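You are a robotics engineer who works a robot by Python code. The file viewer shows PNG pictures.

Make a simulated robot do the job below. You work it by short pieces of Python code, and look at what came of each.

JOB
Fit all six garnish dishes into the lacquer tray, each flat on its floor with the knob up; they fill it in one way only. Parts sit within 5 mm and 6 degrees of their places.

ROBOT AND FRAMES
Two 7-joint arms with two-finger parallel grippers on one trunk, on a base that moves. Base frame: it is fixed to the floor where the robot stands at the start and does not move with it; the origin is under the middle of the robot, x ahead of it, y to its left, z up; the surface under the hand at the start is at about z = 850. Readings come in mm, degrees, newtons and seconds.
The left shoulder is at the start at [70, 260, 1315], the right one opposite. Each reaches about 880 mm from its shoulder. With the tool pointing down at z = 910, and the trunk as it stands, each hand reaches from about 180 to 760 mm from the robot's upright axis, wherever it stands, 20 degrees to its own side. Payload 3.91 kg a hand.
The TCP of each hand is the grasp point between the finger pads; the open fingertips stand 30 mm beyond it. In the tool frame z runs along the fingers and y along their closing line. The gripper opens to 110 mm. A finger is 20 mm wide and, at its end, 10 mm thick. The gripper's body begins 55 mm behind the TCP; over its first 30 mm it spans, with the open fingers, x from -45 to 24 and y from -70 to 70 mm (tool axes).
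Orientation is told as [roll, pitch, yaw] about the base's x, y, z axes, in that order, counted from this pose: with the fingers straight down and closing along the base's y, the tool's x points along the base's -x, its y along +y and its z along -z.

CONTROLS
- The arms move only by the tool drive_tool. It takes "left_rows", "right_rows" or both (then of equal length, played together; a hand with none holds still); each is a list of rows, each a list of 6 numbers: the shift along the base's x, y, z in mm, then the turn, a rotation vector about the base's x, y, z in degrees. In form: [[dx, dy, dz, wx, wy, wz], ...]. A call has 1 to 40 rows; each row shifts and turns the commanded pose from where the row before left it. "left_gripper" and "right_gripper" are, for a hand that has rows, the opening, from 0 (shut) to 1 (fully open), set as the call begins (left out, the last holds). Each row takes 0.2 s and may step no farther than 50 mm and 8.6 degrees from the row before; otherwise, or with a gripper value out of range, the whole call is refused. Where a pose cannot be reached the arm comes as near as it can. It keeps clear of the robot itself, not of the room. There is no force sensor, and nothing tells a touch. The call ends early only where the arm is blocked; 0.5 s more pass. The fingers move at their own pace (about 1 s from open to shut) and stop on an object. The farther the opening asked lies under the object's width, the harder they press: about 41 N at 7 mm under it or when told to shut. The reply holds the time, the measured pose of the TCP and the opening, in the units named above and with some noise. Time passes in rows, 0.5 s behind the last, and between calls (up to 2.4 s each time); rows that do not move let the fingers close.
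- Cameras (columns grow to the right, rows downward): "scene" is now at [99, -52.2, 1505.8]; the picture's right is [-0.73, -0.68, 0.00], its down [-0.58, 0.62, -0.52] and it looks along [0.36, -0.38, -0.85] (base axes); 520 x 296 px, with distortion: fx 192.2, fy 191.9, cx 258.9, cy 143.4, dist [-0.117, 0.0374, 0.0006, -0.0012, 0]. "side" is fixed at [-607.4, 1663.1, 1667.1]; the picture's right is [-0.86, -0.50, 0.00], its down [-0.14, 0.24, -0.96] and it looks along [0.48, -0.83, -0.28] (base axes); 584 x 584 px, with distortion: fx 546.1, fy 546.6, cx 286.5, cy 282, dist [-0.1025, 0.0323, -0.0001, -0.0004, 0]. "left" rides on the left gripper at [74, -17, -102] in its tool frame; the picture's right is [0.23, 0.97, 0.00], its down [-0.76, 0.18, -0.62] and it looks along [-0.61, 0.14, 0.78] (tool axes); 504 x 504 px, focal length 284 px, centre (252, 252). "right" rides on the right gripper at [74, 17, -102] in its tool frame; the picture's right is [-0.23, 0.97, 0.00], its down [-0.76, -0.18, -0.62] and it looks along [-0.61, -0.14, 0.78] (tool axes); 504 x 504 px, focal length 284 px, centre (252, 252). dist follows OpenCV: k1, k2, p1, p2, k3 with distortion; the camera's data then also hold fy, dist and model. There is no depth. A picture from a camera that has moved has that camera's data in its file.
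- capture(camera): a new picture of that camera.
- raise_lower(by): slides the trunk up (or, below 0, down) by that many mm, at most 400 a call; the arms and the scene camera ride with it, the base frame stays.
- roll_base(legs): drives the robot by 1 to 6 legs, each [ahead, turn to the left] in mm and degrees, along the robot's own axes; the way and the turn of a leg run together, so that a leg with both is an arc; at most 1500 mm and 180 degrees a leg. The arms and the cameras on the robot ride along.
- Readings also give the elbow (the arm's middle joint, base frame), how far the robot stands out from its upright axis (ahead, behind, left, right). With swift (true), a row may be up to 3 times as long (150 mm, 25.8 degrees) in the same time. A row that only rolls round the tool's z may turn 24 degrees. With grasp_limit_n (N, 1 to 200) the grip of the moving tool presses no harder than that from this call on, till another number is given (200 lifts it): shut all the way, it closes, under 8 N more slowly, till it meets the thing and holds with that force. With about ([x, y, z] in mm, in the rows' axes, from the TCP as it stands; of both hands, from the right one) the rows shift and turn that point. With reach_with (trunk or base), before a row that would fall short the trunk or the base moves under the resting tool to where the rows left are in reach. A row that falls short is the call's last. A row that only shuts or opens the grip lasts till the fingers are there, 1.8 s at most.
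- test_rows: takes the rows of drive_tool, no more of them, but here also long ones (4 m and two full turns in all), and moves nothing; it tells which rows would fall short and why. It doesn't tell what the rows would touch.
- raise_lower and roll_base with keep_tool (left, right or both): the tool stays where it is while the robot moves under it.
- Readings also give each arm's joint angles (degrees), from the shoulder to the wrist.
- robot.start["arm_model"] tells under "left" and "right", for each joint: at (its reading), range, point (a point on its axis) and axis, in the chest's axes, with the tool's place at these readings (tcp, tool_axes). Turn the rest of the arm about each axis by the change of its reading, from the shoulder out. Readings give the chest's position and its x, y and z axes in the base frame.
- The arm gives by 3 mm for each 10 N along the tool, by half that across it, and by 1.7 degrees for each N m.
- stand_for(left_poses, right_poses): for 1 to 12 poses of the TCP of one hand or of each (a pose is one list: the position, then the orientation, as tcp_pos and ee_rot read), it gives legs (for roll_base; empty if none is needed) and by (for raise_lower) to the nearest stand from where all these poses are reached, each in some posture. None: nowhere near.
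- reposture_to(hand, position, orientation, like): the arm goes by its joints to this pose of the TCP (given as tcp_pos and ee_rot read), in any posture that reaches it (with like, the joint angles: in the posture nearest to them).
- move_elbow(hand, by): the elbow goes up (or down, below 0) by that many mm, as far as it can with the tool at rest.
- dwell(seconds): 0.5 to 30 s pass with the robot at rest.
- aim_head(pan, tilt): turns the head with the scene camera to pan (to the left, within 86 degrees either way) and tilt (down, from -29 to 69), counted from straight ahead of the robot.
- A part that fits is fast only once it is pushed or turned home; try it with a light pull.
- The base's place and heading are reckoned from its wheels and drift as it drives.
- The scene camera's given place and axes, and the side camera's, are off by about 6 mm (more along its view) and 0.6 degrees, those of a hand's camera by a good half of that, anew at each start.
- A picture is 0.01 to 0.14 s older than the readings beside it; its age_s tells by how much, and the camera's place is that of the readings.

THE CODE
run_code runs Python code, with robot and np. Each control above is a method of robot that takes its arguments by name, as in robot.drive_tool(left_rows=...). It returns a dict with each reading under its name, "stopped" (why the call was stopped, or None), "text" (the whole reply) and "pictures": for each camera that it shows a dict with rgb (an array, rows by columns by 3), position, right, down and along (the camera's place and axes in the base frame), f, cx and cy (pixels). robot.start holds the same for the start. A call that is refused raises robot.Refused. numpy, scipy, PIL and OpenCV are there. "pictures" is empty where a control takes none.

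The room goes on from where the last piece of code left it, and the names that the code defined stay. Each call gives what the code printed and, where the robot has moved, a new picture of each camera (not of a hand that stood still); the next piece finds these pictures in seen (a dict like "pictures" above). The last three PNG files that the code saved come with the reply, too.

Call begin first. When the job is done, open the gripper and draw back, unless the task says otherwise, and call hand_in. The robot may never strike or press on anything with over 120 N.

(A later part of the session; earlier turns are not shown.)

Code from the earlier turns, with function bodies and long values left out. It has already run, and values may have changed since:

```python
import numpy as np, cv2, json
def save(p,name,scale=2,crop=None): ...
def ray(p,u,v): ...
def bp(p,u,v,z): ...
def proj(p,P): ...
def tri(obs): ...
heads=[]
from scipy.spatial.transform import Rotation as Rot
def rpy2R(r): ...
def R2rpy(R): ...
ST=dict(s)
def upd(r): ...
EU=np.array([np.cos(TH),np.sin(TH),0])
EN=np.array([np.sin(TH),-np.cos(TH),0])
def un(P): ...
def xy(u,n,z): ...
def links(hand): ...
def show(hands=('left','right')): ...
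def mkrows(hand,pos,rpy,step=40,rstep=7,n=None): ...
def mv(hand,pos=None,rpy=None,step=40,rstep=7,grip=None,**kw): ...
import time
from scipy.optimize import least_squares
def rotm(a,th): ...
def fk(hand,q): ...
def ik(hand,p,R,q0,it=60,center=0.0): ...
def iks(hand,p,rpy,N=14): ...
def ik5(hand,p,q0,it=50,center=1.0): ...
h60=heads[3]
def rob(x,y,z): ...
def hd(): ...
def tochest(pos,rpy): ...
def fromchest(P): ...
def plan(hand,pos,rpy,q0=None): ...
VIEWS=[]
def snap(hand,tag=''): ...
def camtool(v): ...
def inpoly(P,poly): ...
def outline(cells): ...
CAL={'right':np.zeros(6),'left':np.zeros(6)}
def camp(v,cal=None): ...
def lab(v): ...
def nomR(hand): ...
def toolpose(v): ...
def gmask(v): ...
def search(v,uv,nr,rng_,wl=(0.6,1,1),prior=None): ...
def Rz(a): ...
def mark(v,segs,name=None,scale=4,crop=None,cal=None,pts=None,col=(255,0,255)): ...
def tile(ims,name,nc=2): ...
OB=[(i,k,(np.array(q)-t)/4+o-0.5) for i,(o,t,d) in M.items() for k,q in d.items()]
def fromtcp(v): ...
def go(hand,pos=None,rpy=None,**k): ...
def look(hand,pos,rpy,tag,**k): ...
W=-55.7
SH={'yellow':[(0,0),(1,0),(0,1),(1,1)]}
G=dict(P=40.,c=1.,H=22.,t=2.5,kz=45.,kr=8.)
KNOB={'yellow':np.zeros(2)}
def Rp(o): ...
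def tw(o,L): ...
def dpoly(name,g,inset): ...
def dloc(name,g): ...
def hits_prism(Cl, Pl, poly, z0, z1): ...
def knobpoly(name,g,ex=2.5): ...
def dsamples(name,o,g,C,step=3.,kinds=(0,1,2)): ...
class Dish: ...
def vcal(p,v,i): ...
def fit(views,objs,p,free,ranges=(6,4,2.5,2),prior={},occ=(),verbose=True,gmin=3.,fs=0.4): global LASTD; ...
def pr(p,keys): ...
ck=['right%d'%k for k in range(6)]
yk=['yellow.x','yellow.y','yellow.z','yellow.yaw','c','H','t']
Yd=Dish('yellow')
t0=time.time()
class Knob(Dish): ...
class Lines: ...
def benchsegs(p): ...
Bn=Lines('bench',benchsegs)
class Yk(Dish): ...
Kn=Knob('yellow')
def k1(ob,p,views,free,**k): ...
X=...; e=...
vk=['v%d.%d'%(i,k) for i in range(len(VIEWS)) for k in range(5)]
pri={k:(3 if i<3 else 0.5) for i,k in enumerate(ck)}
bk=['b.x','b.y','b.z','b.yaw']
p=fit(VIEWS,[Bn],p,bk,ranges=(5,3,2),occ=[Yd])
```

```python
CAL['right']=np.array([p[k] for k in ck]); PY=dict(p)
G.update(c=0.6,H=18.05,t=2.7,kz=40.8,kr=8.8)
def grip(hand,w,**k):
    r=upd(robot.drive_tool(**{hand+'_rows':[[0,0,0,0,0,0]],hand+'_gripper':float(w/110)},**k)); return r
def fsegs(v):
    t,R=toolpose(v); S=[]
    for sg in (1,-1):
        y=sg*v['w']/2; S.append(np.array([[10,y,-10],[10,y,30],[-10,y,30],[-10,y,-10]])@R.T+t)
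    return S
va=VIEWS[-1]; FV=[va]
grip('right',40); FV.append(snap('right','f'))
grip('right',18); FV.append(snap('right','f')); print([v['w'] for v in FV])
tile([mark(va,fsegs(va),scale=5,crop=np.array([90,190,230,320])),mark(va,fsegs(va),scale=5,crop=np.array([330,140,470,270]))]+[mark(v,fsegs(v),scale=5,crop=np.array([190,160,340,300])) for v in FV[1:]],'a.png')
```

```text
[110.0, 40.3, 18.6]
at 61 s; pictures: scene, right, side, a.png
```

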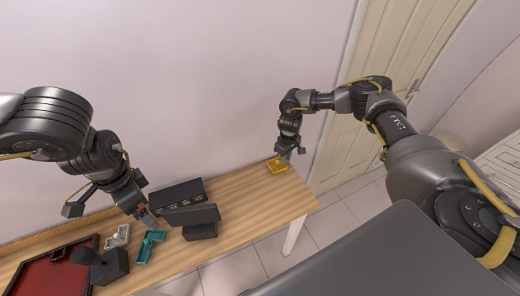

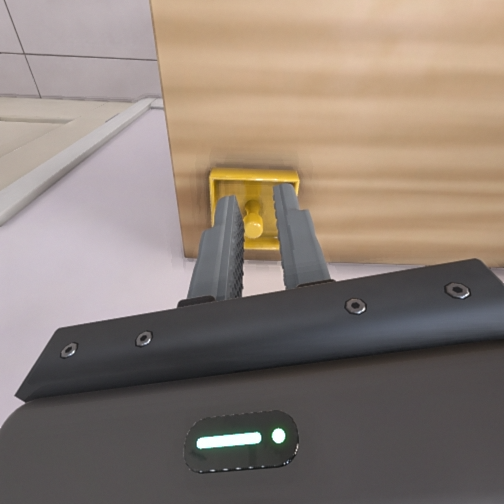

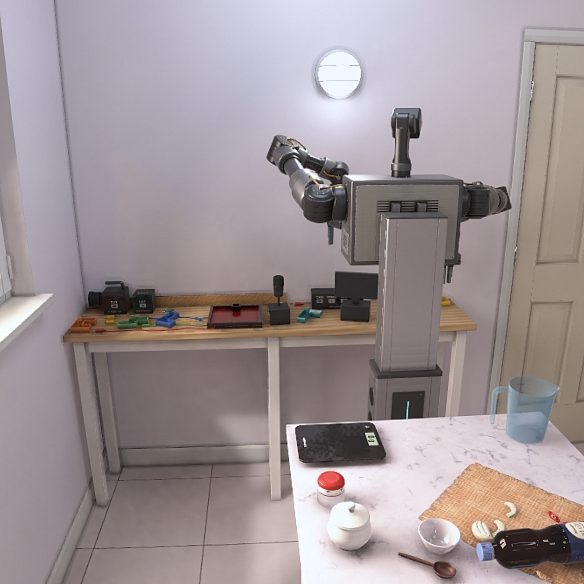

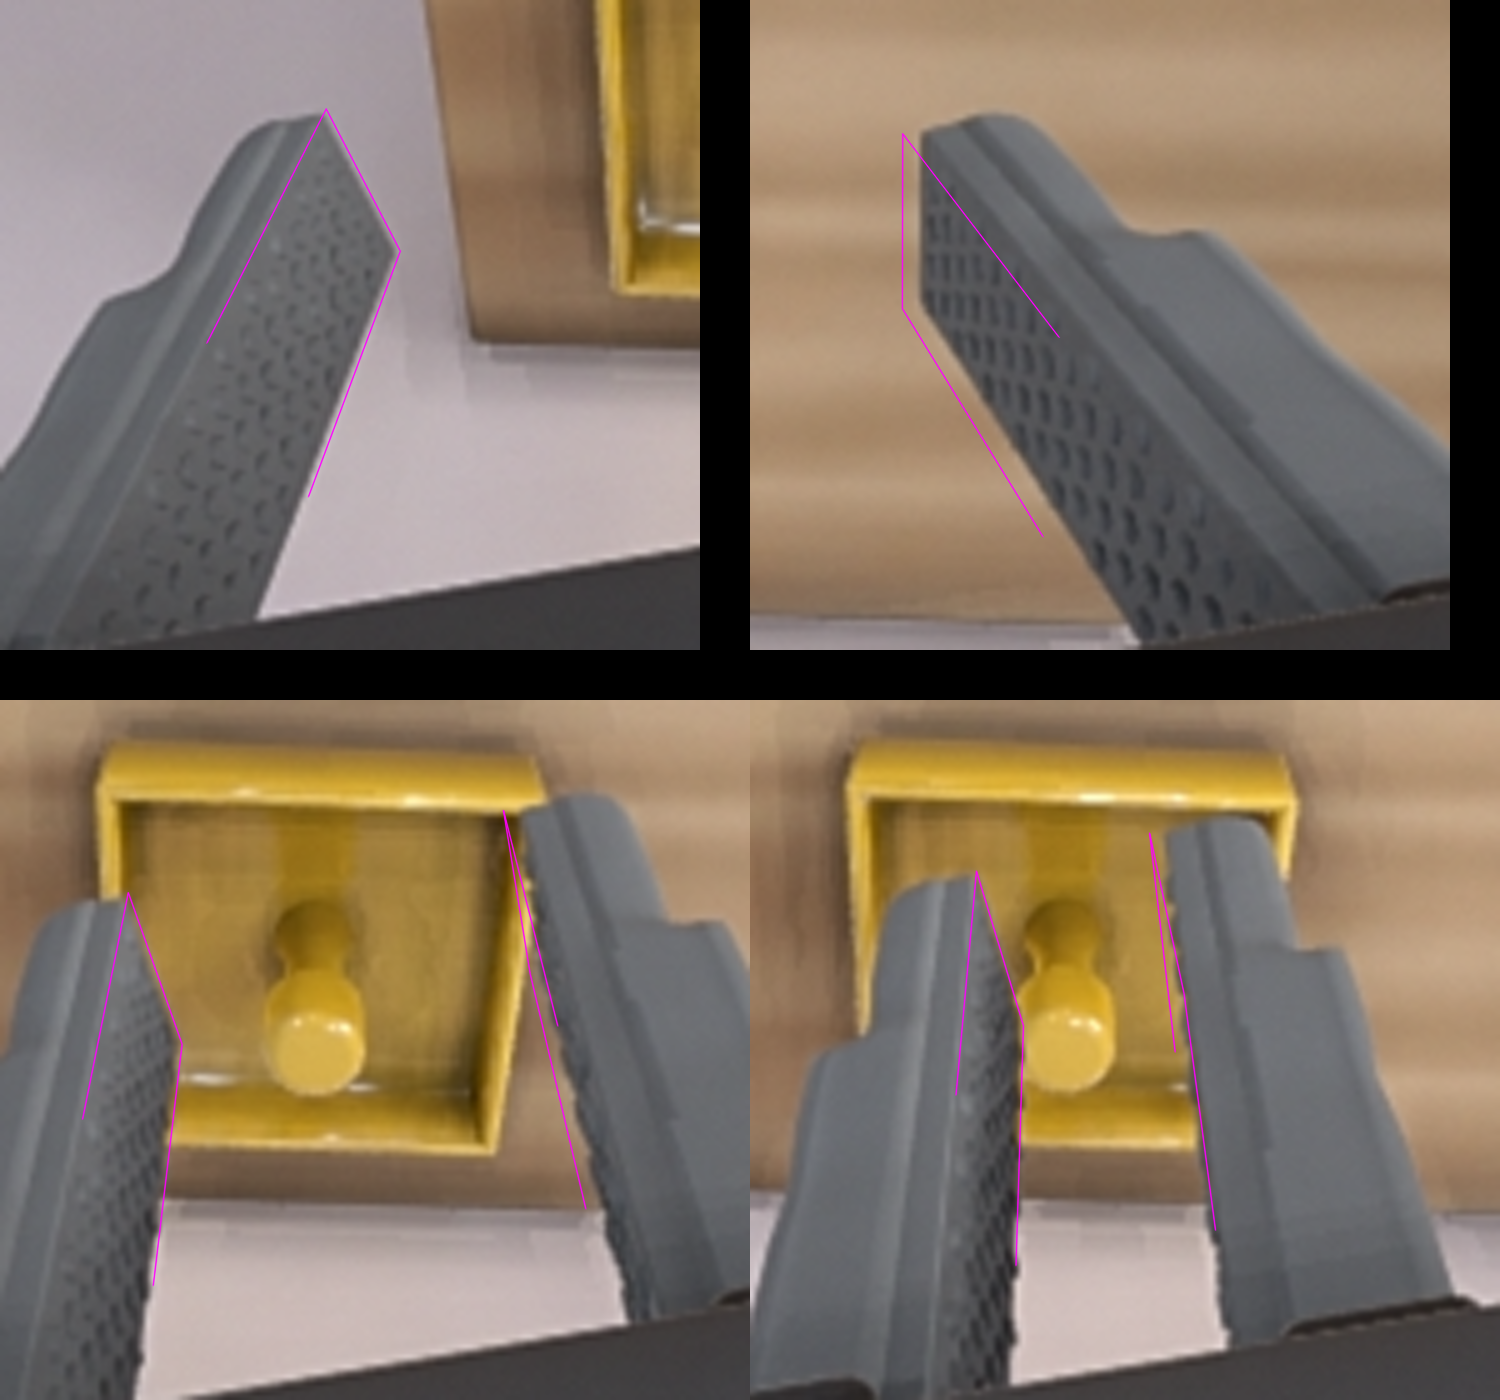

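```python
def ortho(c,rgb,u0,u1,n0,n1,z,sc=2):
    U,N=np.meshgrid(np.arange(u1,u0,-1/sc),np.arange(n1,n0,-1/sc))
    P=U.ravel()[:,None]*EU+N.ravel()[:,None]*EN+[0,0,z]; q=proj(c,P).astype(np.float32)
    im=cv2.remap(np.ascontiguousarray(rgb),q[:,0].reshape(U.shape),q[:,1].reshape(U.shape),cv2.INTER_CUBIC)
    for u in range(int(np.ceil(u0/50))*50,int(u1),50):
        cv2.line(im,(int((u1-u)*sc),0),(int((u1-u)*sc),8),(255,255,255),1); cv2.putText(im,str(u),(int((u1-u)*sc)-14,20),0,0.4,(255,255,255),1)
    for n in range(int(np.ceil(n0/50))*50,int(n1),50):
        cv2.line(im,(0,int((n1-n)*sc)),(8,int((n1-n)*sc)),(255,255,255),1); cv2.putText(im,str(n),(10,int((n1-n)*sc)+4),0,0.4,(255,255,255),1)
    return im
tile([ortho(q,q['rgb'],100,1200,300,680,873,1.4) for q in (heads[0],h60)],'a.png',1)
```

```text
at 61 s; pictures: a.png
```

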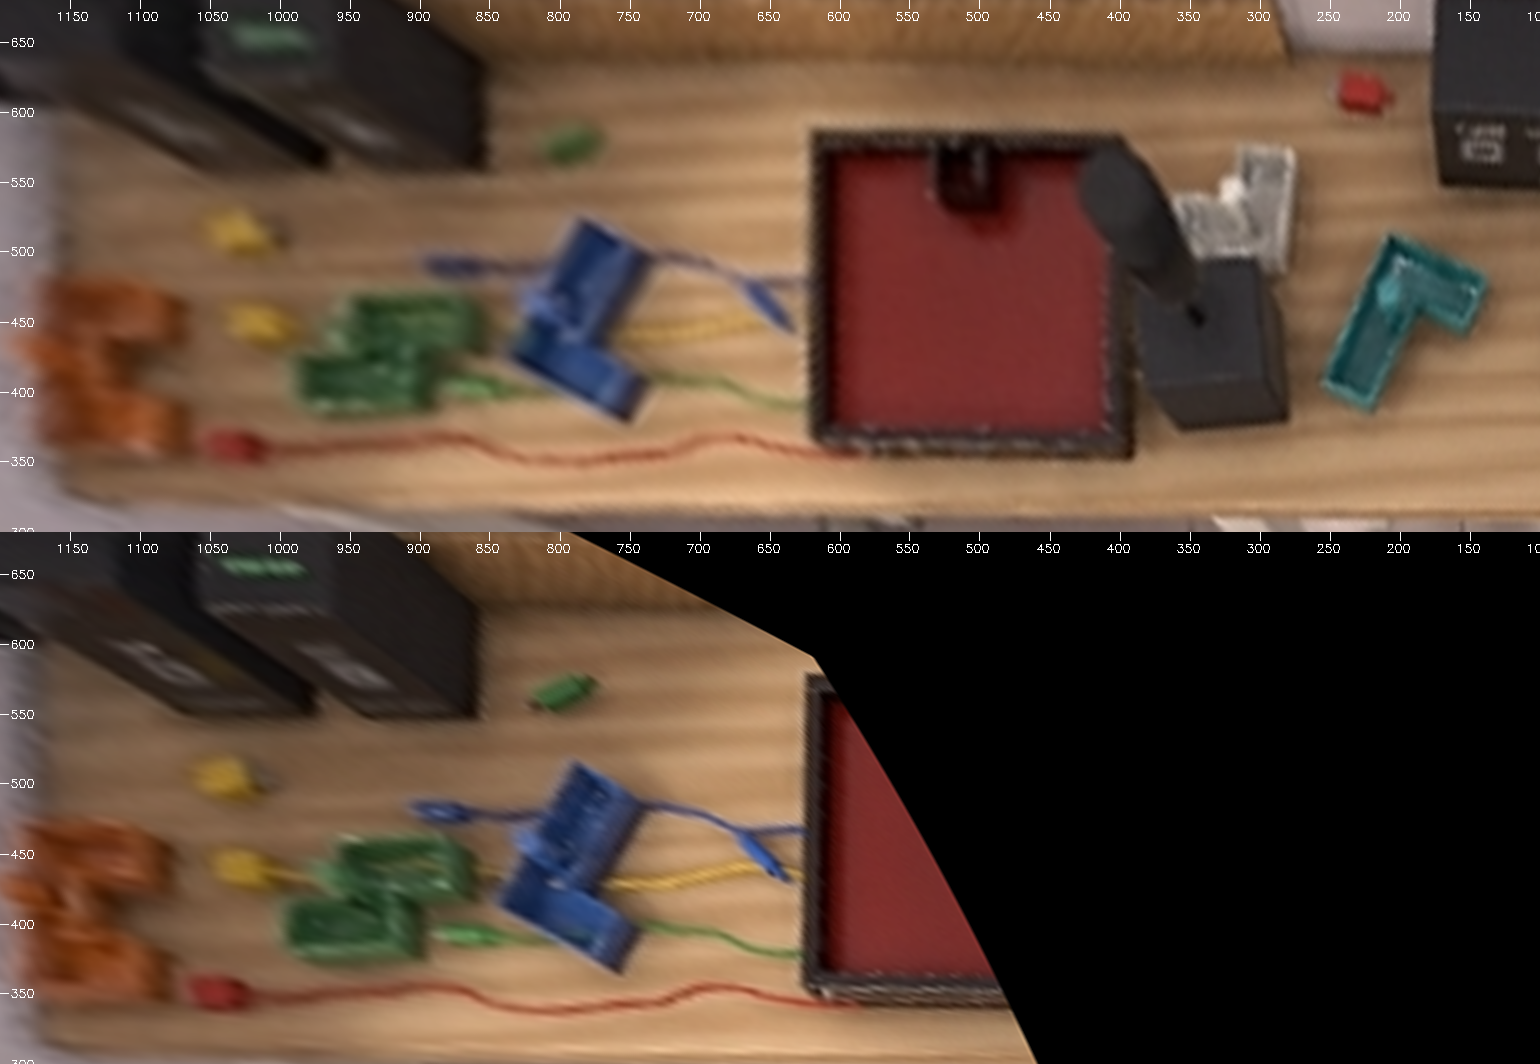

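```python
SH.update(orange=[(0,0),(1,0),(0,1),(0,2),(1,2)],green=[(0,0),(1,0),(1,1),(2,1)],blue=[(0,0),(1,0),(0,1),(0,2)],teal=[(0,0),(0,1),(0,2),(1,2)],white=[(0,0),(1,0),(1,1)])
def solve(block):
    free={(i,j) for i in range(5) for j in range(5)}-{block}; opts={}
    for n,c in SH.items():
        o=[];sn=set(); c=np.array(c)
        for k in range(4):
            cc=c-c.min(0); key=tuple(sorted(map(tuple,cc)))
            if key not in sn: sn.add(key); o.append((k*90,key))
            c=np.stack([-c[:,1],c[:,0]],1)
        opts[n]=o
    sols=[]
    def rec(fr,left,cur):
        if not left: sols.append(cur); return
        a=min(fr)
        for n in left:
            for k,key in opts[n]:
                cs={(int(x-key[0][0]+a[0]),int(y-key[0][1]+a[1])) for x,y in key}
                if cs<=fr: rec(fr-cs,[m for m in left if m!=n],dict(cur,**{n:(k,sorted(cs))}))
    rec(free,list(SH),{}); return sols
sols=solve((2,4)); print(len(sols))
for so in sols:
    for j in range(4,-1,-1): print(' '.join(next((n[0].upper() for n,(k,cs) in so.items() if (i,j) in cs),'#') for i in range(5)))
    print(so)
```

```text
1
W W # Y Y
G W B Y Y
G G B O O
T G B B O
T T T O O
{'teal': (90, [(0, 0), (0, 1), (1, 0), (2, 0)]), 'green': (90, [(0, 2), (0, 3), (1, 1), (1, 2)]), 'white': (90, [(0, 4), (1, 3), (1, 4)]), 'blue': (0, [(2, 1), (2, 2), (2, 3), (3, 1)]), 'orange': (180, [(3, 0), (3, 2), (4, 0), (4, 1), (4, 2)]), 'yellow': (0, [(3, 3), (3, 4), (4, 3), (4, 4)])}
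at 61 s; pictures: none, as the robot has not moved
```

```python
SOL=sols[0]
def tp(hand):
    v=snap(hand,'tmp'); VIEWS.pop(); return toolpose(v)
def mvd(hand,d,w=(0,0,0),step=40,rstep=7,hold=0,**kw):
    d=np.asarray(d,float);w=np.asarray(w,float); n=int(max(1,np.ceil(np.linalg.norm(d)/step),np.ceil(np.linalg.norm(w)/rstep)))
    rows=[list(map(float,np.r_[d,w]/n))]*n+[[0.]*6]*hold
    while rows:
        r=upd(robot.drive_tool(**{hand+'_rows':rows[:40]},**kw)); rows=rows[40:]
        bad=[l for l in r['text'].split('\n') if 'reach' in l or 'block' in l]
        if r['stopped'] or bad: print('!!',r['stopped'],bad); break
    return r
def goto(hand,pos,R,step=40,fine=1,verbose=True):
    if np.shape(R)==(3,): R=rpy2R(R)
    for i in range(fine+1):
        t,Rc=tp(hand); d=np.asarray(pos)-t; w=Rot.from_matrix(R@Rc.T).as_rotvec(degrees=True)
        if i>0 and np.abs(d).max()<0.5 and np.abs(w).max()<0.2: break
        if i>0 and np.linalg.norm(d)>6: print('far off',d); break
        mvd(hand,d,w,step=step,hold=1)
    t,Rc=tp(hand); d=np.asarray(pos)-t; w=Rot.from_matrix(R@Rc.T).as_rotvec(degrees=True)
    if verbose: print('goto err',np.round(d,1),np.round(w,2).tolist())
    return d,w
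KY=np.array([PY['yellow.x'],PY['yellow.y'],0]); yawY=PY['yellow.yaw']-90+5
grip('right',44)
goto('right',KY+[0,0,960]-12*EN,[0,0,yawY]); show(['right'])
goto('right',KY+[0,0,935],[0,0,yawY],step=10); show(['right'])
v=snap('right','y'); pp={k:x for k,x in PY.items() if k[0]!='v'}
p2=fit([v],[Yd],pp,['yellow.x','yellow.y','yellow.yaw'],ranges=(4,2)); pr(p2,['yellow.x','yellow.y','yellow.yaw'])
mark(v,list(Yd.segs(p2)[:4])+list(Kn.segs(p2)[:48])+fsegs(v),'a.png',scale=4)
```

```text
goto err [-1.1 -0.   0.7] [0.18, 0.05, -0.02]
t 63.8 base [-68.4, -1.0, -56.2] un [-57.1 -37.7] out [659.0, 284.0, 432.0, 504.0] chest z 1401.8 stopped None
right tcp [-37.1, -708.0, 959.7] un [-429.6  564.   959.7] rot [-0.2, -0.1, -51.4] w 44.3 q [78.7, 30.6, -108.5, 57.1, -64.2, 4.3, 114.2] 
    elbow un [-489.8  359.5 1324.4] wrist un [-424.2  560.1 1227.5]
goto err [-1.8 -1.9 -1.1] [-0.36, -0.04, -0.06]
t 65.3 base [-68.4, -1.0, -56.2] un [-57.1 -37.7] out [672.0, 284.0, 432.0, 472.0] chest z 1401.8 stopped None
right tcp [-28.7, -717.6, 934.7] un [-428.1  576.6  934.7] rot [0.2, 0.3, -51.3] w 44.3 q [75.9, 25.7, -110.2, 46.1, -62.3, 8.4, 109.7] 
    elbow un [-462.   366.7 1303.9] wrist un [-419.1  572.1 1201.8]
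yellow 0:0.28(89)
yellow.x=-29.40, yellow.y=-716.04, yellow.yaw=33.26
at 65 s; pictures: scene, right, side, a.png
```

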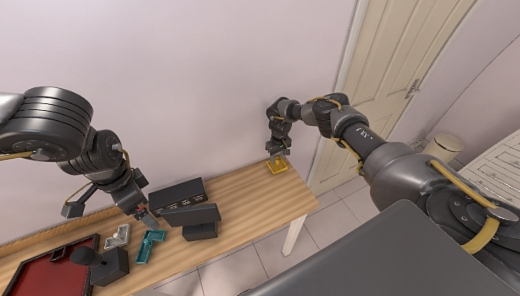

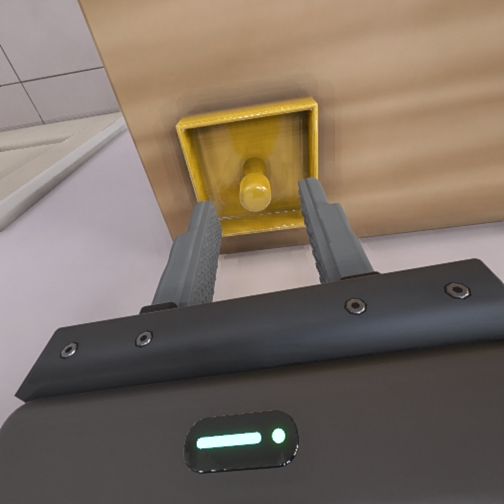

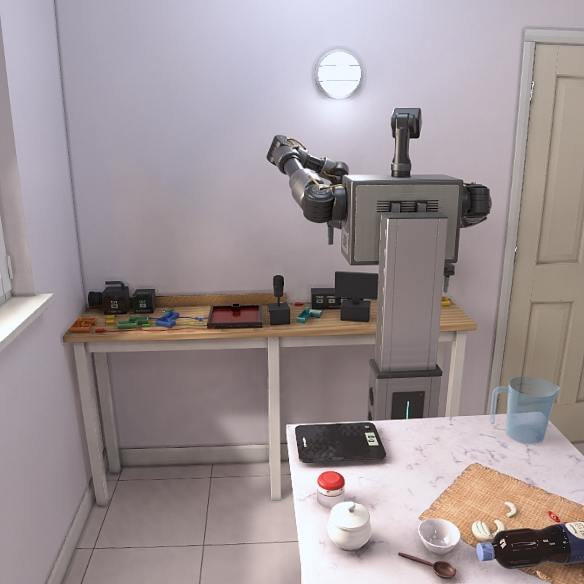

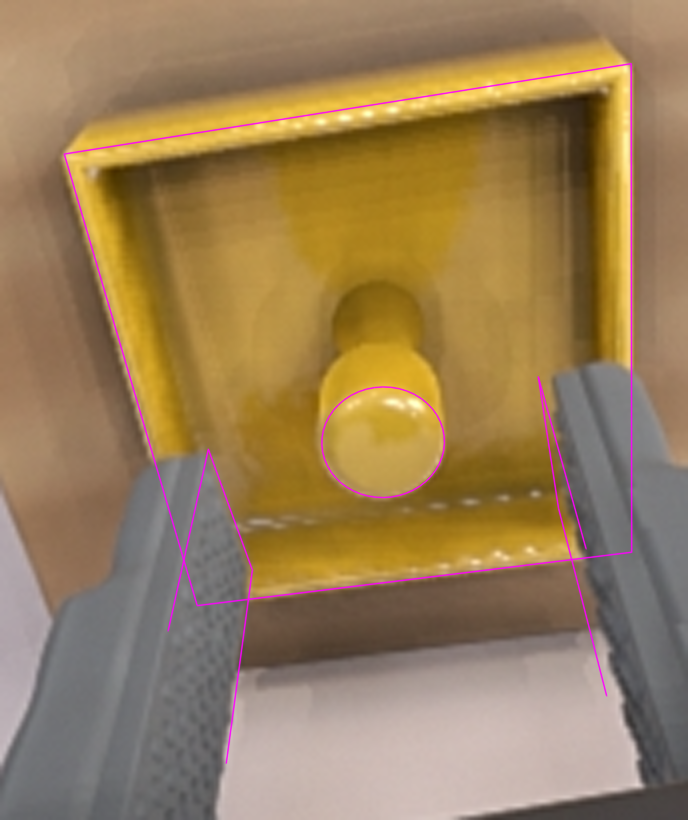

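```python
for i in range(4):
    upd(robot.dwell(seconds=0.5)); v=snap('right','y'); p2=fit([v],[Yd],pp,['yellow.x','yellow.y','yellow.yaw'],ranges=(4,2),verbose=False); pr(p2,['yellow.x','yellow.y','yellow.yaw']); print('   ',toolpose(v)[0],v['tcp'],R2rpy(toolpose(v)[1]),v['rot'],ST['chest position'])
```

```text
yellow.x=-29.93, yellow.y=-716.88, yellow.yaw=33.35
    [ -29.4 -716.3  936.1] [ -29.  -717.7  934.7] [  0.2   0.3 -51.6] [  0.2   0.3 -51.3] [-69.3, -0.0, 1401.8]
yellow.x=-30.03, yellow.y=-716.90, yellow.yaw=33.26
    [ -29.5 -716.3  936.2] [ -29.1 -717.7  934.8] [  0.2   0.3 -51.7] [  0.2   0.3 -51.3] [-69.4, 0.1, 1401.8]
yellow.x=-30.04, yellow.y=-716.86, yellow.yaw=33.28
    [ -29.5 -716.3  936.2] [ -29.1 -717.7  934.8] [  0.2   0.3 -51.7] [  0.2   0.3 -51.3] [-69.5, 0.1, 1401.8]
yellow.x=-29.93, yellow.y=-716.88, yellow.yaw=33.30
    [ -29.4 -716.3  936.2] [ -29.  -717.6  934.8] [  0.2   0.3 -51.6] [  0.2   0.3 -51.3] [-69.4, 0.1, 1401.8]
at 67 s; pictures: scene, side
```

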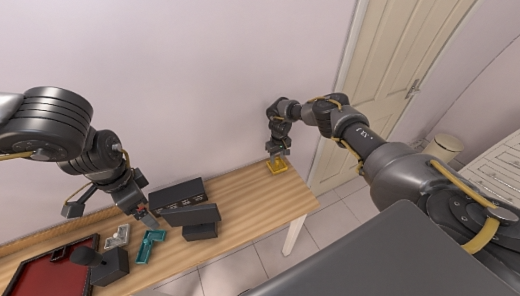

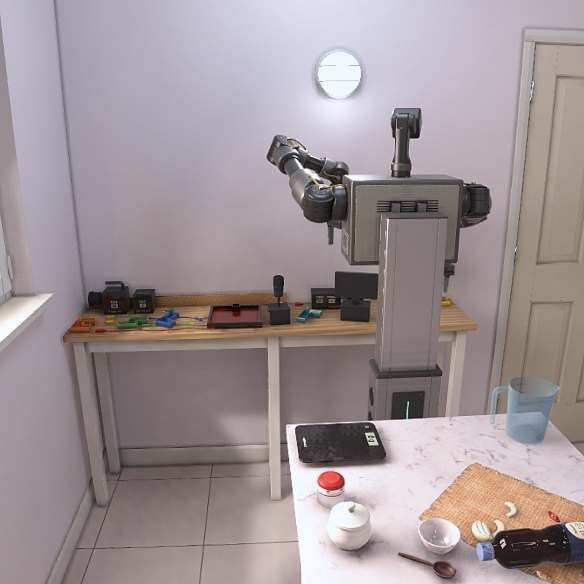

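```python
def settle(hand,tag='',sec=0.7):
    upd(robot.dwell(seconds=sec)); return snap(hand,tag)
def rel(v,p,name):
    # knob-top position and dish yaw in the tool frame of this view
    t,R=toolpose(v); o=Dish(name).o(p); K=tw(o,np.r_[KNOB[name],G['kz']]); return R.T@(K-t),K-t
mvd('right',[-0.6,-0.6,-27],step=7); v=settle('right','y'); p2=fit([v],[Yd],pp,['yellow.x','yellow.y','yellow.yaw'],ranges=(4,2)); print(rel(v,p2,'yellow')); show(['right'])
p3=fit([v],[Yd,Kn],p2,['yellow.x','yellow.y','yellow.z','yellow.yaw'],ranges=(3,2)); print(rel(v,p3,'yellow'),p3['yellow.z'])
mark(v,list(Yd.segs(p2)[:4])+list(Kn.segs(p2)[:48])+fsegs(v),'a.png',scale=4)
```

```text
yellow 0:0.19(85)
(array([-1.2,  0.4, 12.7]), array([  1. ,  -0.6, -12.7]))
t 69.2 base [-68.4, -1.0, -56.2] un [-57.1 -37.7] out [670.0, 284.0, 432.0, 456.0] chest z 1401.8 stopped None
right tcp [-32.0, -717.9, 908.1] un [-431.   575.   908.1] rot [0.2, 0.3, -51.3] w 44.3 q [72.9, 23.2, -111.1, 40.0, -59.8, 10.1, 107.5] 
    elbow un [-446.1  366.2 1286.5] wrist un [-417.8  570.7 1175.4]
yellow 0:0.18(85)
yellow 
(array([-1.1,  0.4, 12.5]), array([  1. ,  -0.6, -12.5])) 855.4216306810422
at 69 s; pictures: scene, right, side, a.png
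```

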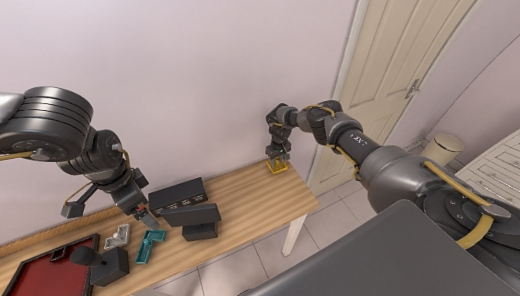

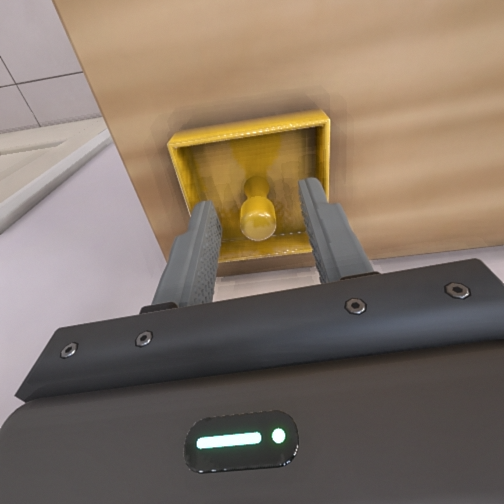

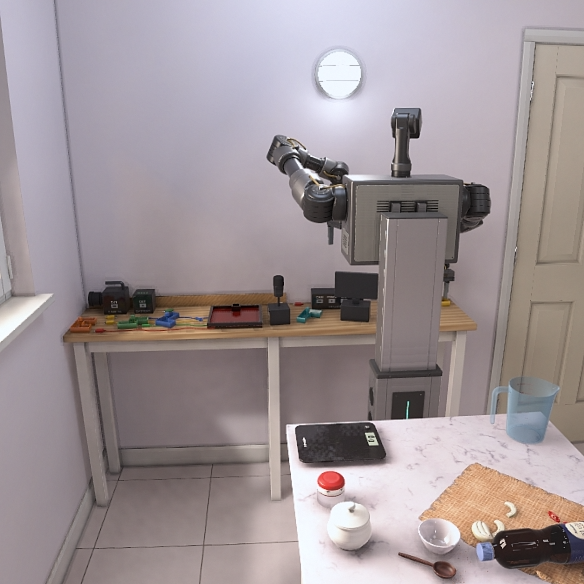

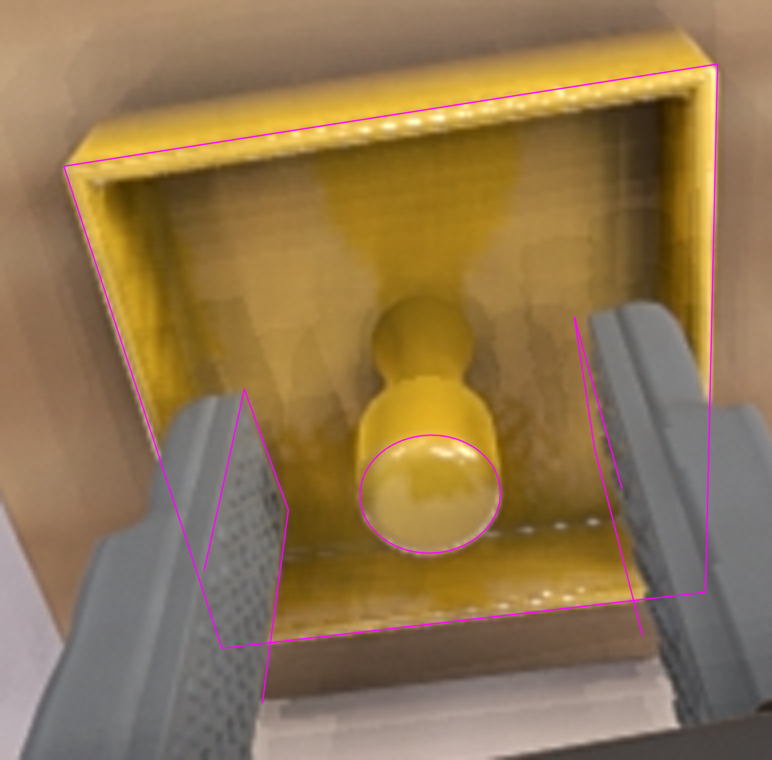

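```python
r=grip('right',0,grasp_limit_n=25); upd(robot.dwell(seconds=0.8)); print(ST['right_grip_width'])
v=snap('right','yg'); p3=fit([v],[Yd],p2,['yellow.x','yellow.y','yellow.z','yellow.yaw'],ranges=(3,2)); print(rel(v,p3,'yellow'),p3['yellow.yaw'])
def inhand_of(v,p,name):
    t,R=toolpose(v); o=Dish(name).o(p); return R.T@(np.array([o['x'],o['y'],o['z']])-t), R.T@Rp(o)
def set_from_hand(p,name,v,ih):
    t,R=toolpose(v); P=t+R@ih[0]; Ro=R@ih[1]; yaw=np.degrees(np.arctan2(Ro[1,0],Ro[0,0])); w=Rot.from_matrix(Rz(yaw).T@Ro).as_rotvec(degrees=True)
    p=dict(p); p.update({name+'.x':P[0],name+'.y':P[1],name+'.z':P[2],name+'.yaw':yaw,name+'.rx':w[0],name+'.ry':w[1]}); return p
IH=inhand_of(v,p3,'yellow')
mvd('right',np.array([0,0,30])-4*EN,step=10)
mvd('right',np.array([0,0,70])-80*EN,step=25)
v=settle('right','yh'); p4=set_from_hand(p3,'yellow',v,IH); k6=['yellow.'+k for k in('x','y','z','yaw','rx','ry')]; pr(p4,k6)
p4=fit([v],[Yd],p4,k6,ranges=(4,2)); pr(p4,k6); print(rel(v,p4,'yellow')); show(['right'])
mark(v,list(Yd.segs(p4)),'a.png',scale=4)
```

```text
17.0
yellow 0:0.16(89)
(array([-0.8,  0.8, 12.3]), array([  1.1,  -0.1, -12.3])) 33.41155268428719
yellow.x=-77.37, yellow.y=-650.63, yellow.z=956.10, yellow.yaw=33.52, yellow.rx=-0.15, yellow.ry=-0.08
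yellow 0:0.03(21)
yellow.x=-74.03, yellow.y=-649.63, yellow.z=960.52, yellow.yaw=29.67, yellow.rx=13.22, yellow.ry=4.71
(array([-11.9,   5.9,   9.1]), array([12. , -5.6, -9.1]))
t 75.7 base [-68.4, -1.0, -56.2] un [-57.1 -37.7] out [597.0, 284.0, 432.0, 577.0] chest z 1399.2 stopped None
right tcp [-78.9, -650.2, 1008.7] un [-431.6  492.7 1008.7] rot [0.1, 0.2, -51.5] w 0.0 q [84.1, 43.4, -106.7, 86.4, -69.1, -2.8, 128.2] 
    elbow un [-563.6  316.6 1359. ] wrist un [-433.7  496.5 1275.4]
at 76 s; pictures: scene, right, side, a.png
```

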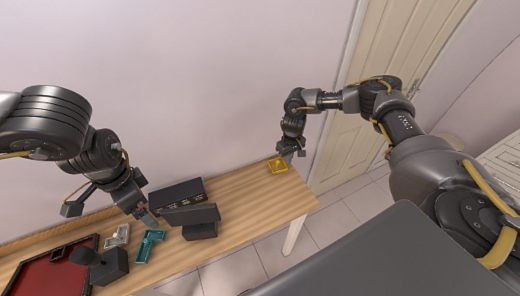

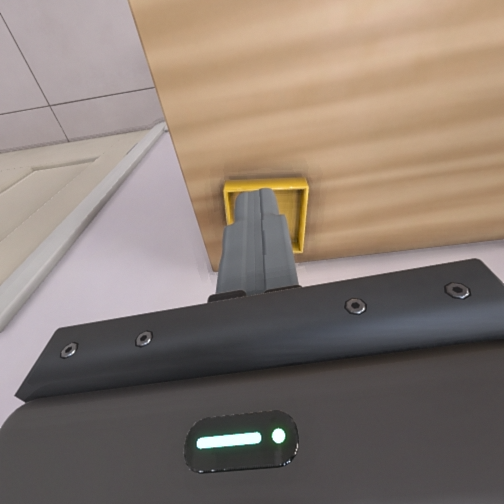

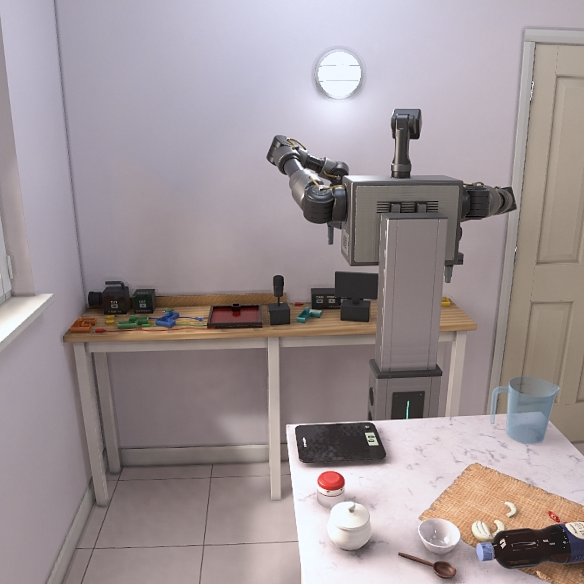

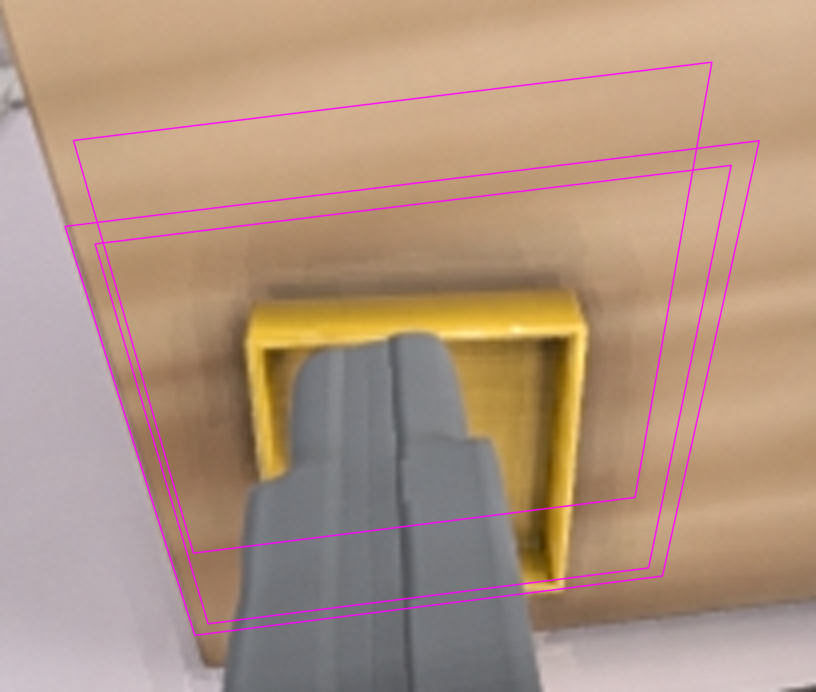

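```python
vg=VIEWS[-2]
grip('right',110); v=settle('right','y'); k4=['yellow.x','yellow.y','yellow.z','yellow.yaw']
p5=fit([v],[Yd],pp,['yellow.x','yellow.y','yellow.yaw'],ranges=(12,8,4,2)); pr(p5,k4); pr(pp,k4)
tile([mark(v,list(Yd.segs(p5)[:4]),scale=5),mark(vg,list(Yd.segs(p3)[:4])+fsegs(vg),scale=4)],'a.png'); print(r['text'])
```

```text
yellow 0:0.26(119)
yellow.x=-33.97, yellow.y=-717.28, yellow.z=855.21, yellow.yaw=27.39
yellow.x=-30.85, yellow.y=-718.05, yellow.z=855.21, yellow.yaw=33.32
time: 71.1
left_tcp_pos: [285.5, -282.5, 1199.4]
left_ee_rot: [-0.2, 0.2, -126.2]
left_grip_width: 110.0
left_joint angles: [116.2, 19.7, -112.3, 123.0, -66.0, 13.9, 121.4]
left_elbow: [453.4, -137.0, 1549.0]
right_tcp_pos: [-31.4, -716.8, 908.3]
right_ee_rot: [0.0, 0.3, -51.5]
right_grip_width: 17.0
right_joint angles: [74.1, 23.5, -114.2, 42.1, -58.4, 11.6, 110.2]
right_elbow: [-161.6, -555.5, 1291.4]
right joints allow a turn about the tool's z of: [330.0, -300.0]
trunk travel left (down, up): [-910.0, 30.0]
robot x, y, heading: [-68.4, -1.0, -56.2]
stands out: [670.0, 284.0, 432.0, 460.0]
chest position: [-68.8, -0.6, 1398.8]
chest axes: [[0.5534, -0.8329, -0.0002], [0.8329, 0.5534, 0.0001], [0.0, -0.0002, 1.0]]
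head pan, tilt: [-25.1, 45.0]
at 78 s; pictures: scene, right, side, a.png
```

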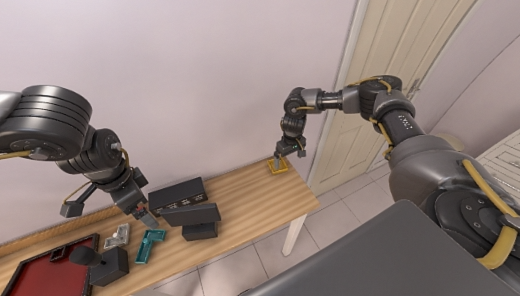

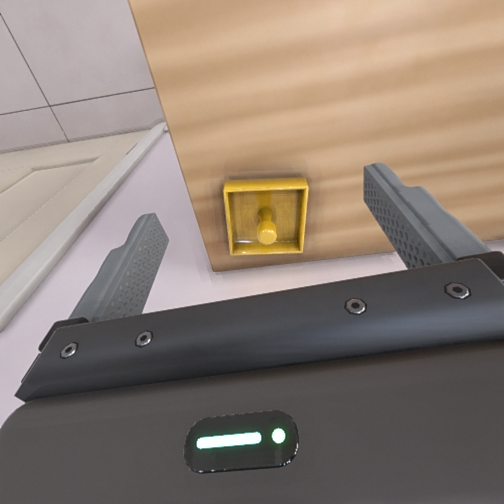

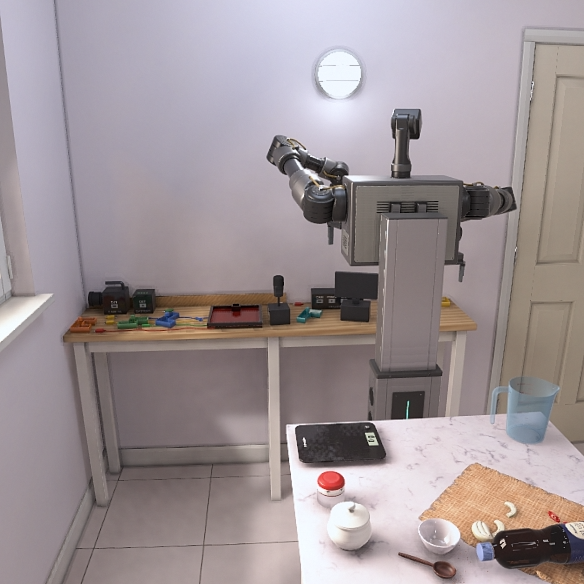

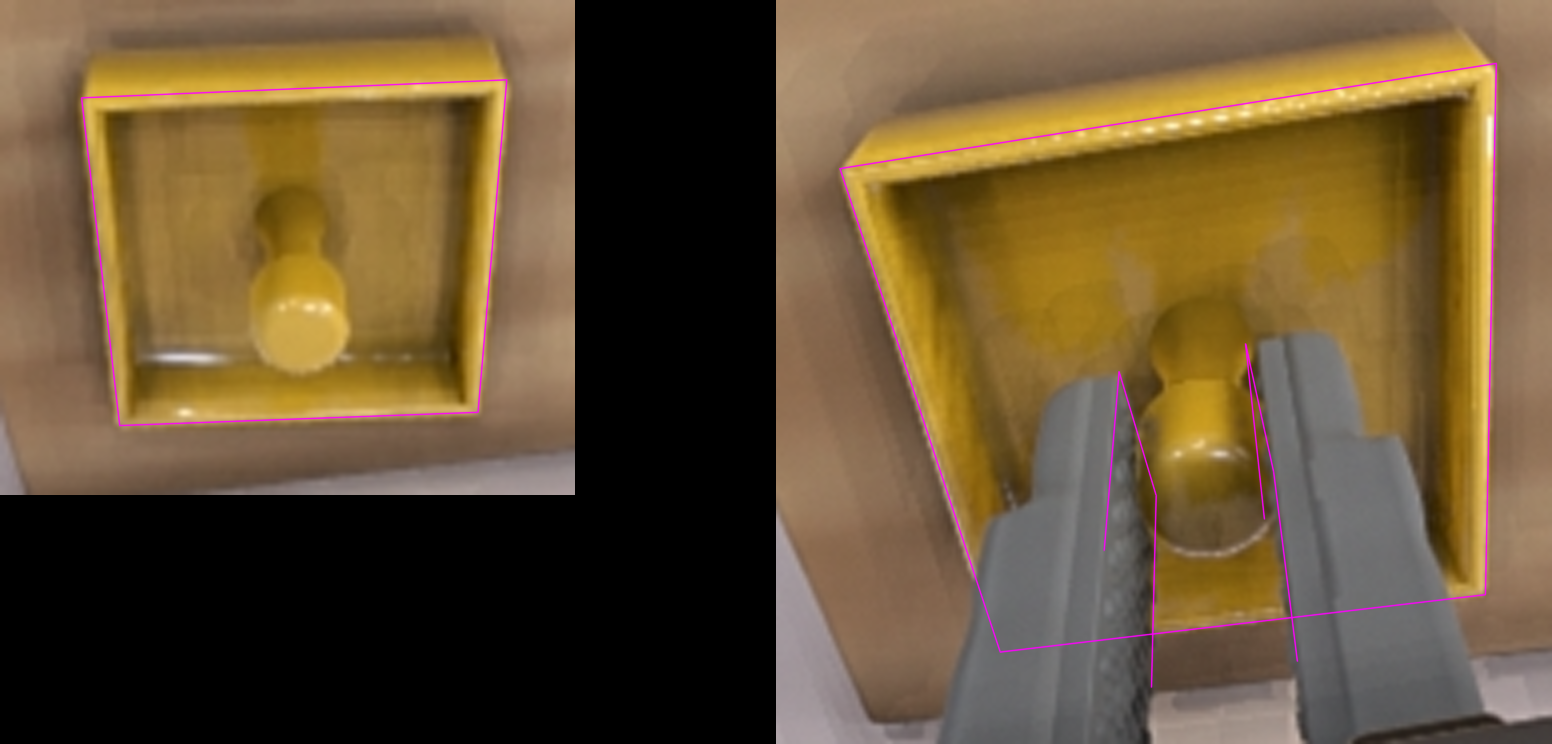

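```python
grip('right',44); KY=np.array([p5['yellow.x'],p5['yellow.y'],0])
goto('right',KY+[0,0,945],[0,0,yawY],fine=0,step=25)
v=settle('right','y'); k3=['yellow.x','yellow.y','yellow.yaw']; p2=fit([v],[Yd],p5,k3,ranges=(5,3,2)); a,d=rel(v,p2,'yellow'); print(a,d)
mvd('right',d+[0,0,9],step=8); v=settle('right','y'); p2=fit([v],[Yd],p2,k4,ranges=(4,2)); print(rel(v,p2,'yellow'))
r=grip('right',0,grasp_limit_n=25); print(ST['right_grip_width'])
T1=[]
for dz in (0,2,2,2):
    if dz: mvd('right',[0,0,dz])
    v=settle('right','yg'); T1.append(v); p2=fit([v],[Yd],p2,k4,ranges=(6,3,2)); print('w',v['w'],'tool z',toolpose(v)[0][2].round(1),'dish z',round(p2['yellow.z'],1),rel(v,p2,'yellow')[0],round(p2['yellow.yaw'],1))
tile([mark(v,[],scale=3,crop=np.array([150,80,360,290])) for v in T1],'a.png')
```

```text
goto err [ 1.3 -1.2 -1.4] [0.27, 0.12, 0.11]
yellow 0:0.26(91)
[ 0.3  1.2 50.1] [  0.9   0.7 -50.1]
yellow 0:0.28(84)
(array([ 0.3, -1.1,  9.5]), array([-1.1, -0.5, -9.5]))
16.7
yellow 0:0.20(85)
w 16.7 tool z 905.2 dish z 854.9 [0.3 0.6 9.5] 27.1
yellow 0:0.21(86)
w 16.7 tool z 906.4 dish z 856.0 [0.3 0.7 9.7] 27.1
yellow 0:0.22(87)
w 16.7 tool z 907.8 dish z 857.4 [0.3 0.6 9.7] 27.1
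yellow 0:0.23(87)
w 16.7 tool z 910.6 dish z 860.1 [0.4 0.7 9.7] 27.2
at 91 s; pictures: scene, right, side, a.png
```

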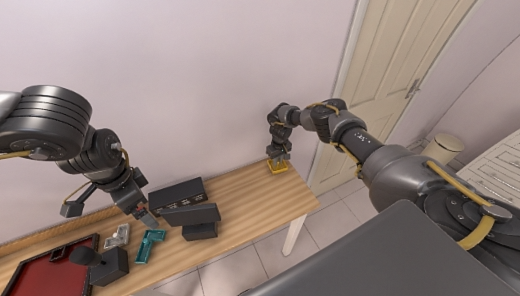

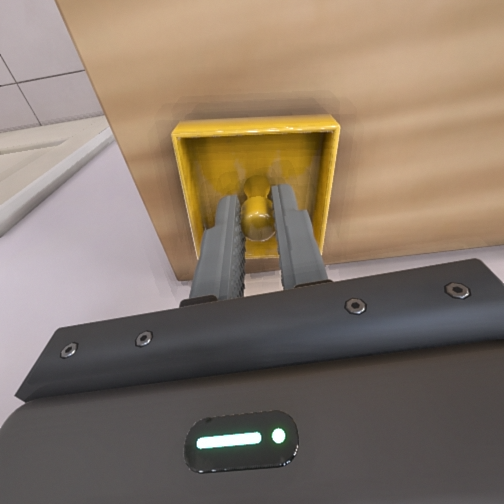

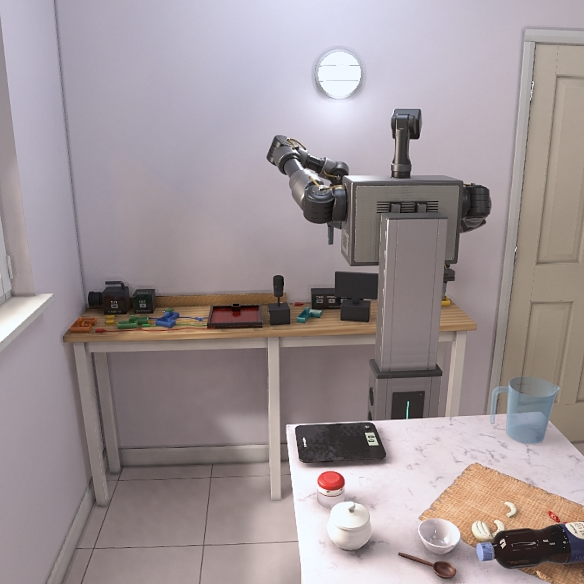

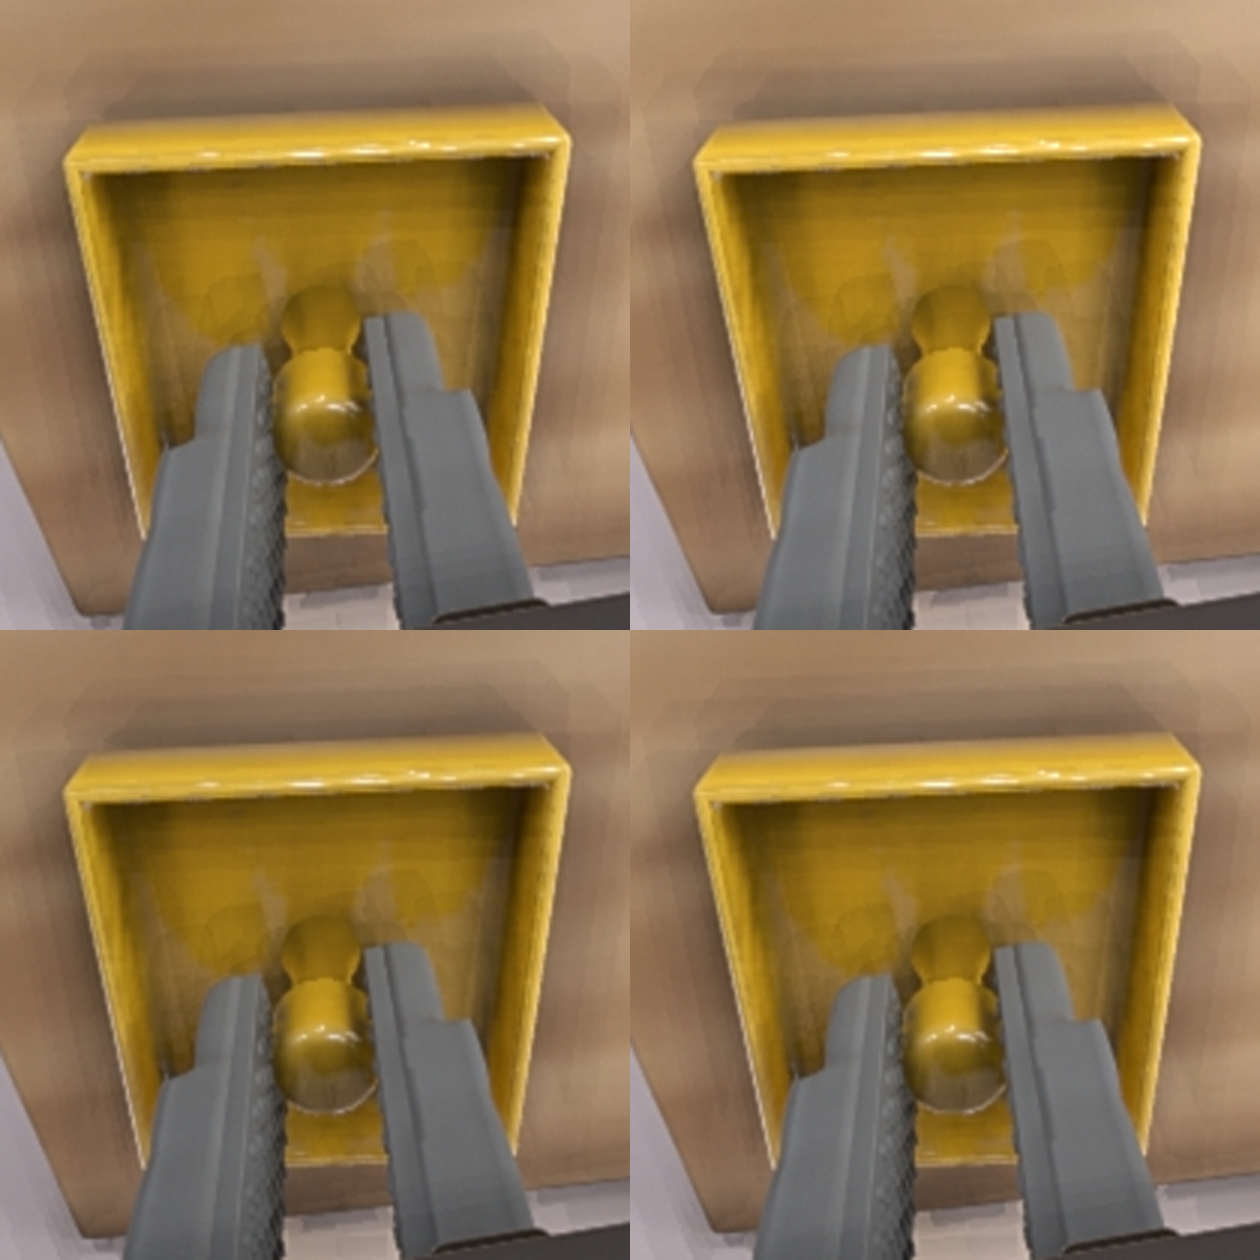

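```python
k6=['yellow.'+k for k in('x','y','z','yaw','rx','ry')]
IH=inhand_of(v,p2,'yellow')
def held(hand,name,tag='h',sec=0.7,ranges=(5,3,2),quiet=False):
    global IH
    v=settle(hand,tag,sec); q=set_from_hand({},name,v,IH); ks=[name+'.'+k for k in('x','y','z','yaw','rx','ry')]
    q=fit([v],[Dish(name)],q,ks,ranges=ranges,prior={ks[4]:3,ks[5]:3},verbose=not quiet); ih=inhand_of(v,q,name)
    dw=Rot.from_matrix(ih[1]@IH[1].T).as_rotvec(degrees=True)
    print('w',v['w'],'knob in tool',rel(v,q,name)[0],'change',ih[0]-IH[0],np.round(dw,1),'tilt',round(q[ks[4]],2),round(q[ks[5]],2))
    return v,q,ih
grip('right',0,grasp_limit_n=200); v,q,ih=held('right','yellow')
mvd('right',-8*EN,step=4); v,q,ih=held('right','yellow')
mvd('right',[0,0,6],step=7); v,q,ih=held('right','yellow')
upd(robot.dwell(seconds=5)); v,q,ih=held('right','yellow')
if abs(ih[0][2]-IH[0][2])<1:
    mvd('right',-30*EN,step=15); v,q,ih=held('right','yellow')
show(['right'])
```

```text
yellow 0:0.20(88)
w 17.0 knob in tool [0.2 0.1 9.8] change [0.1 0.2 0.1] [-1.1  0.3 -0.1] tilt 0.56 -1.0
yellow 0:0.19(85)
w 17.0 knob in tool [0.3 0.5 9.6] change [ 0.1 -0.  -0.1] [-0.3  0.2  0.1] tilt 0.3 -0.28
yellow 0:0.22(88)
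w 17.0 knob in tool [0.2 0.3 9.9] change [0.2 0.2 0.2] [-0.8  0.6 -0.1] tilt 0.62 -0.73
yellow 0:0.22(88)
w 17.0 knob in tool [0.2 0.2 9.9] change [0.2 0.2 0.2] [-1.   0.6 -0.2] tilt 0.67 -0.89
yellow 0:0.18(88)
w 17.0 knob in tool [ 0.1  0.  10.2] change [0.3 0.4 0.5] [-1.5  0.8 -0.3] tilt 1.27 -1.44
t 103.5 base [-68.4, -1.0, -56.2] un [-57.1 -37.7] out [629.0, 284.0, 432.0, 520.0] chest z 1401.8 stopped None
right tcp [-55.8, -683.0, 916.2] un [-431.   532.8  916.2] rot [0.0, -0.1, -51.7] w 17.0 q [74.1, 33.2, -108.8, 62.1, -59.4, 0.5, 116.5] 
    elbow un [-504.2  344.1 1298.9] wrist un [-430.3  532.9 1183.7]
at 104 s; pictures: scene, right, side
```

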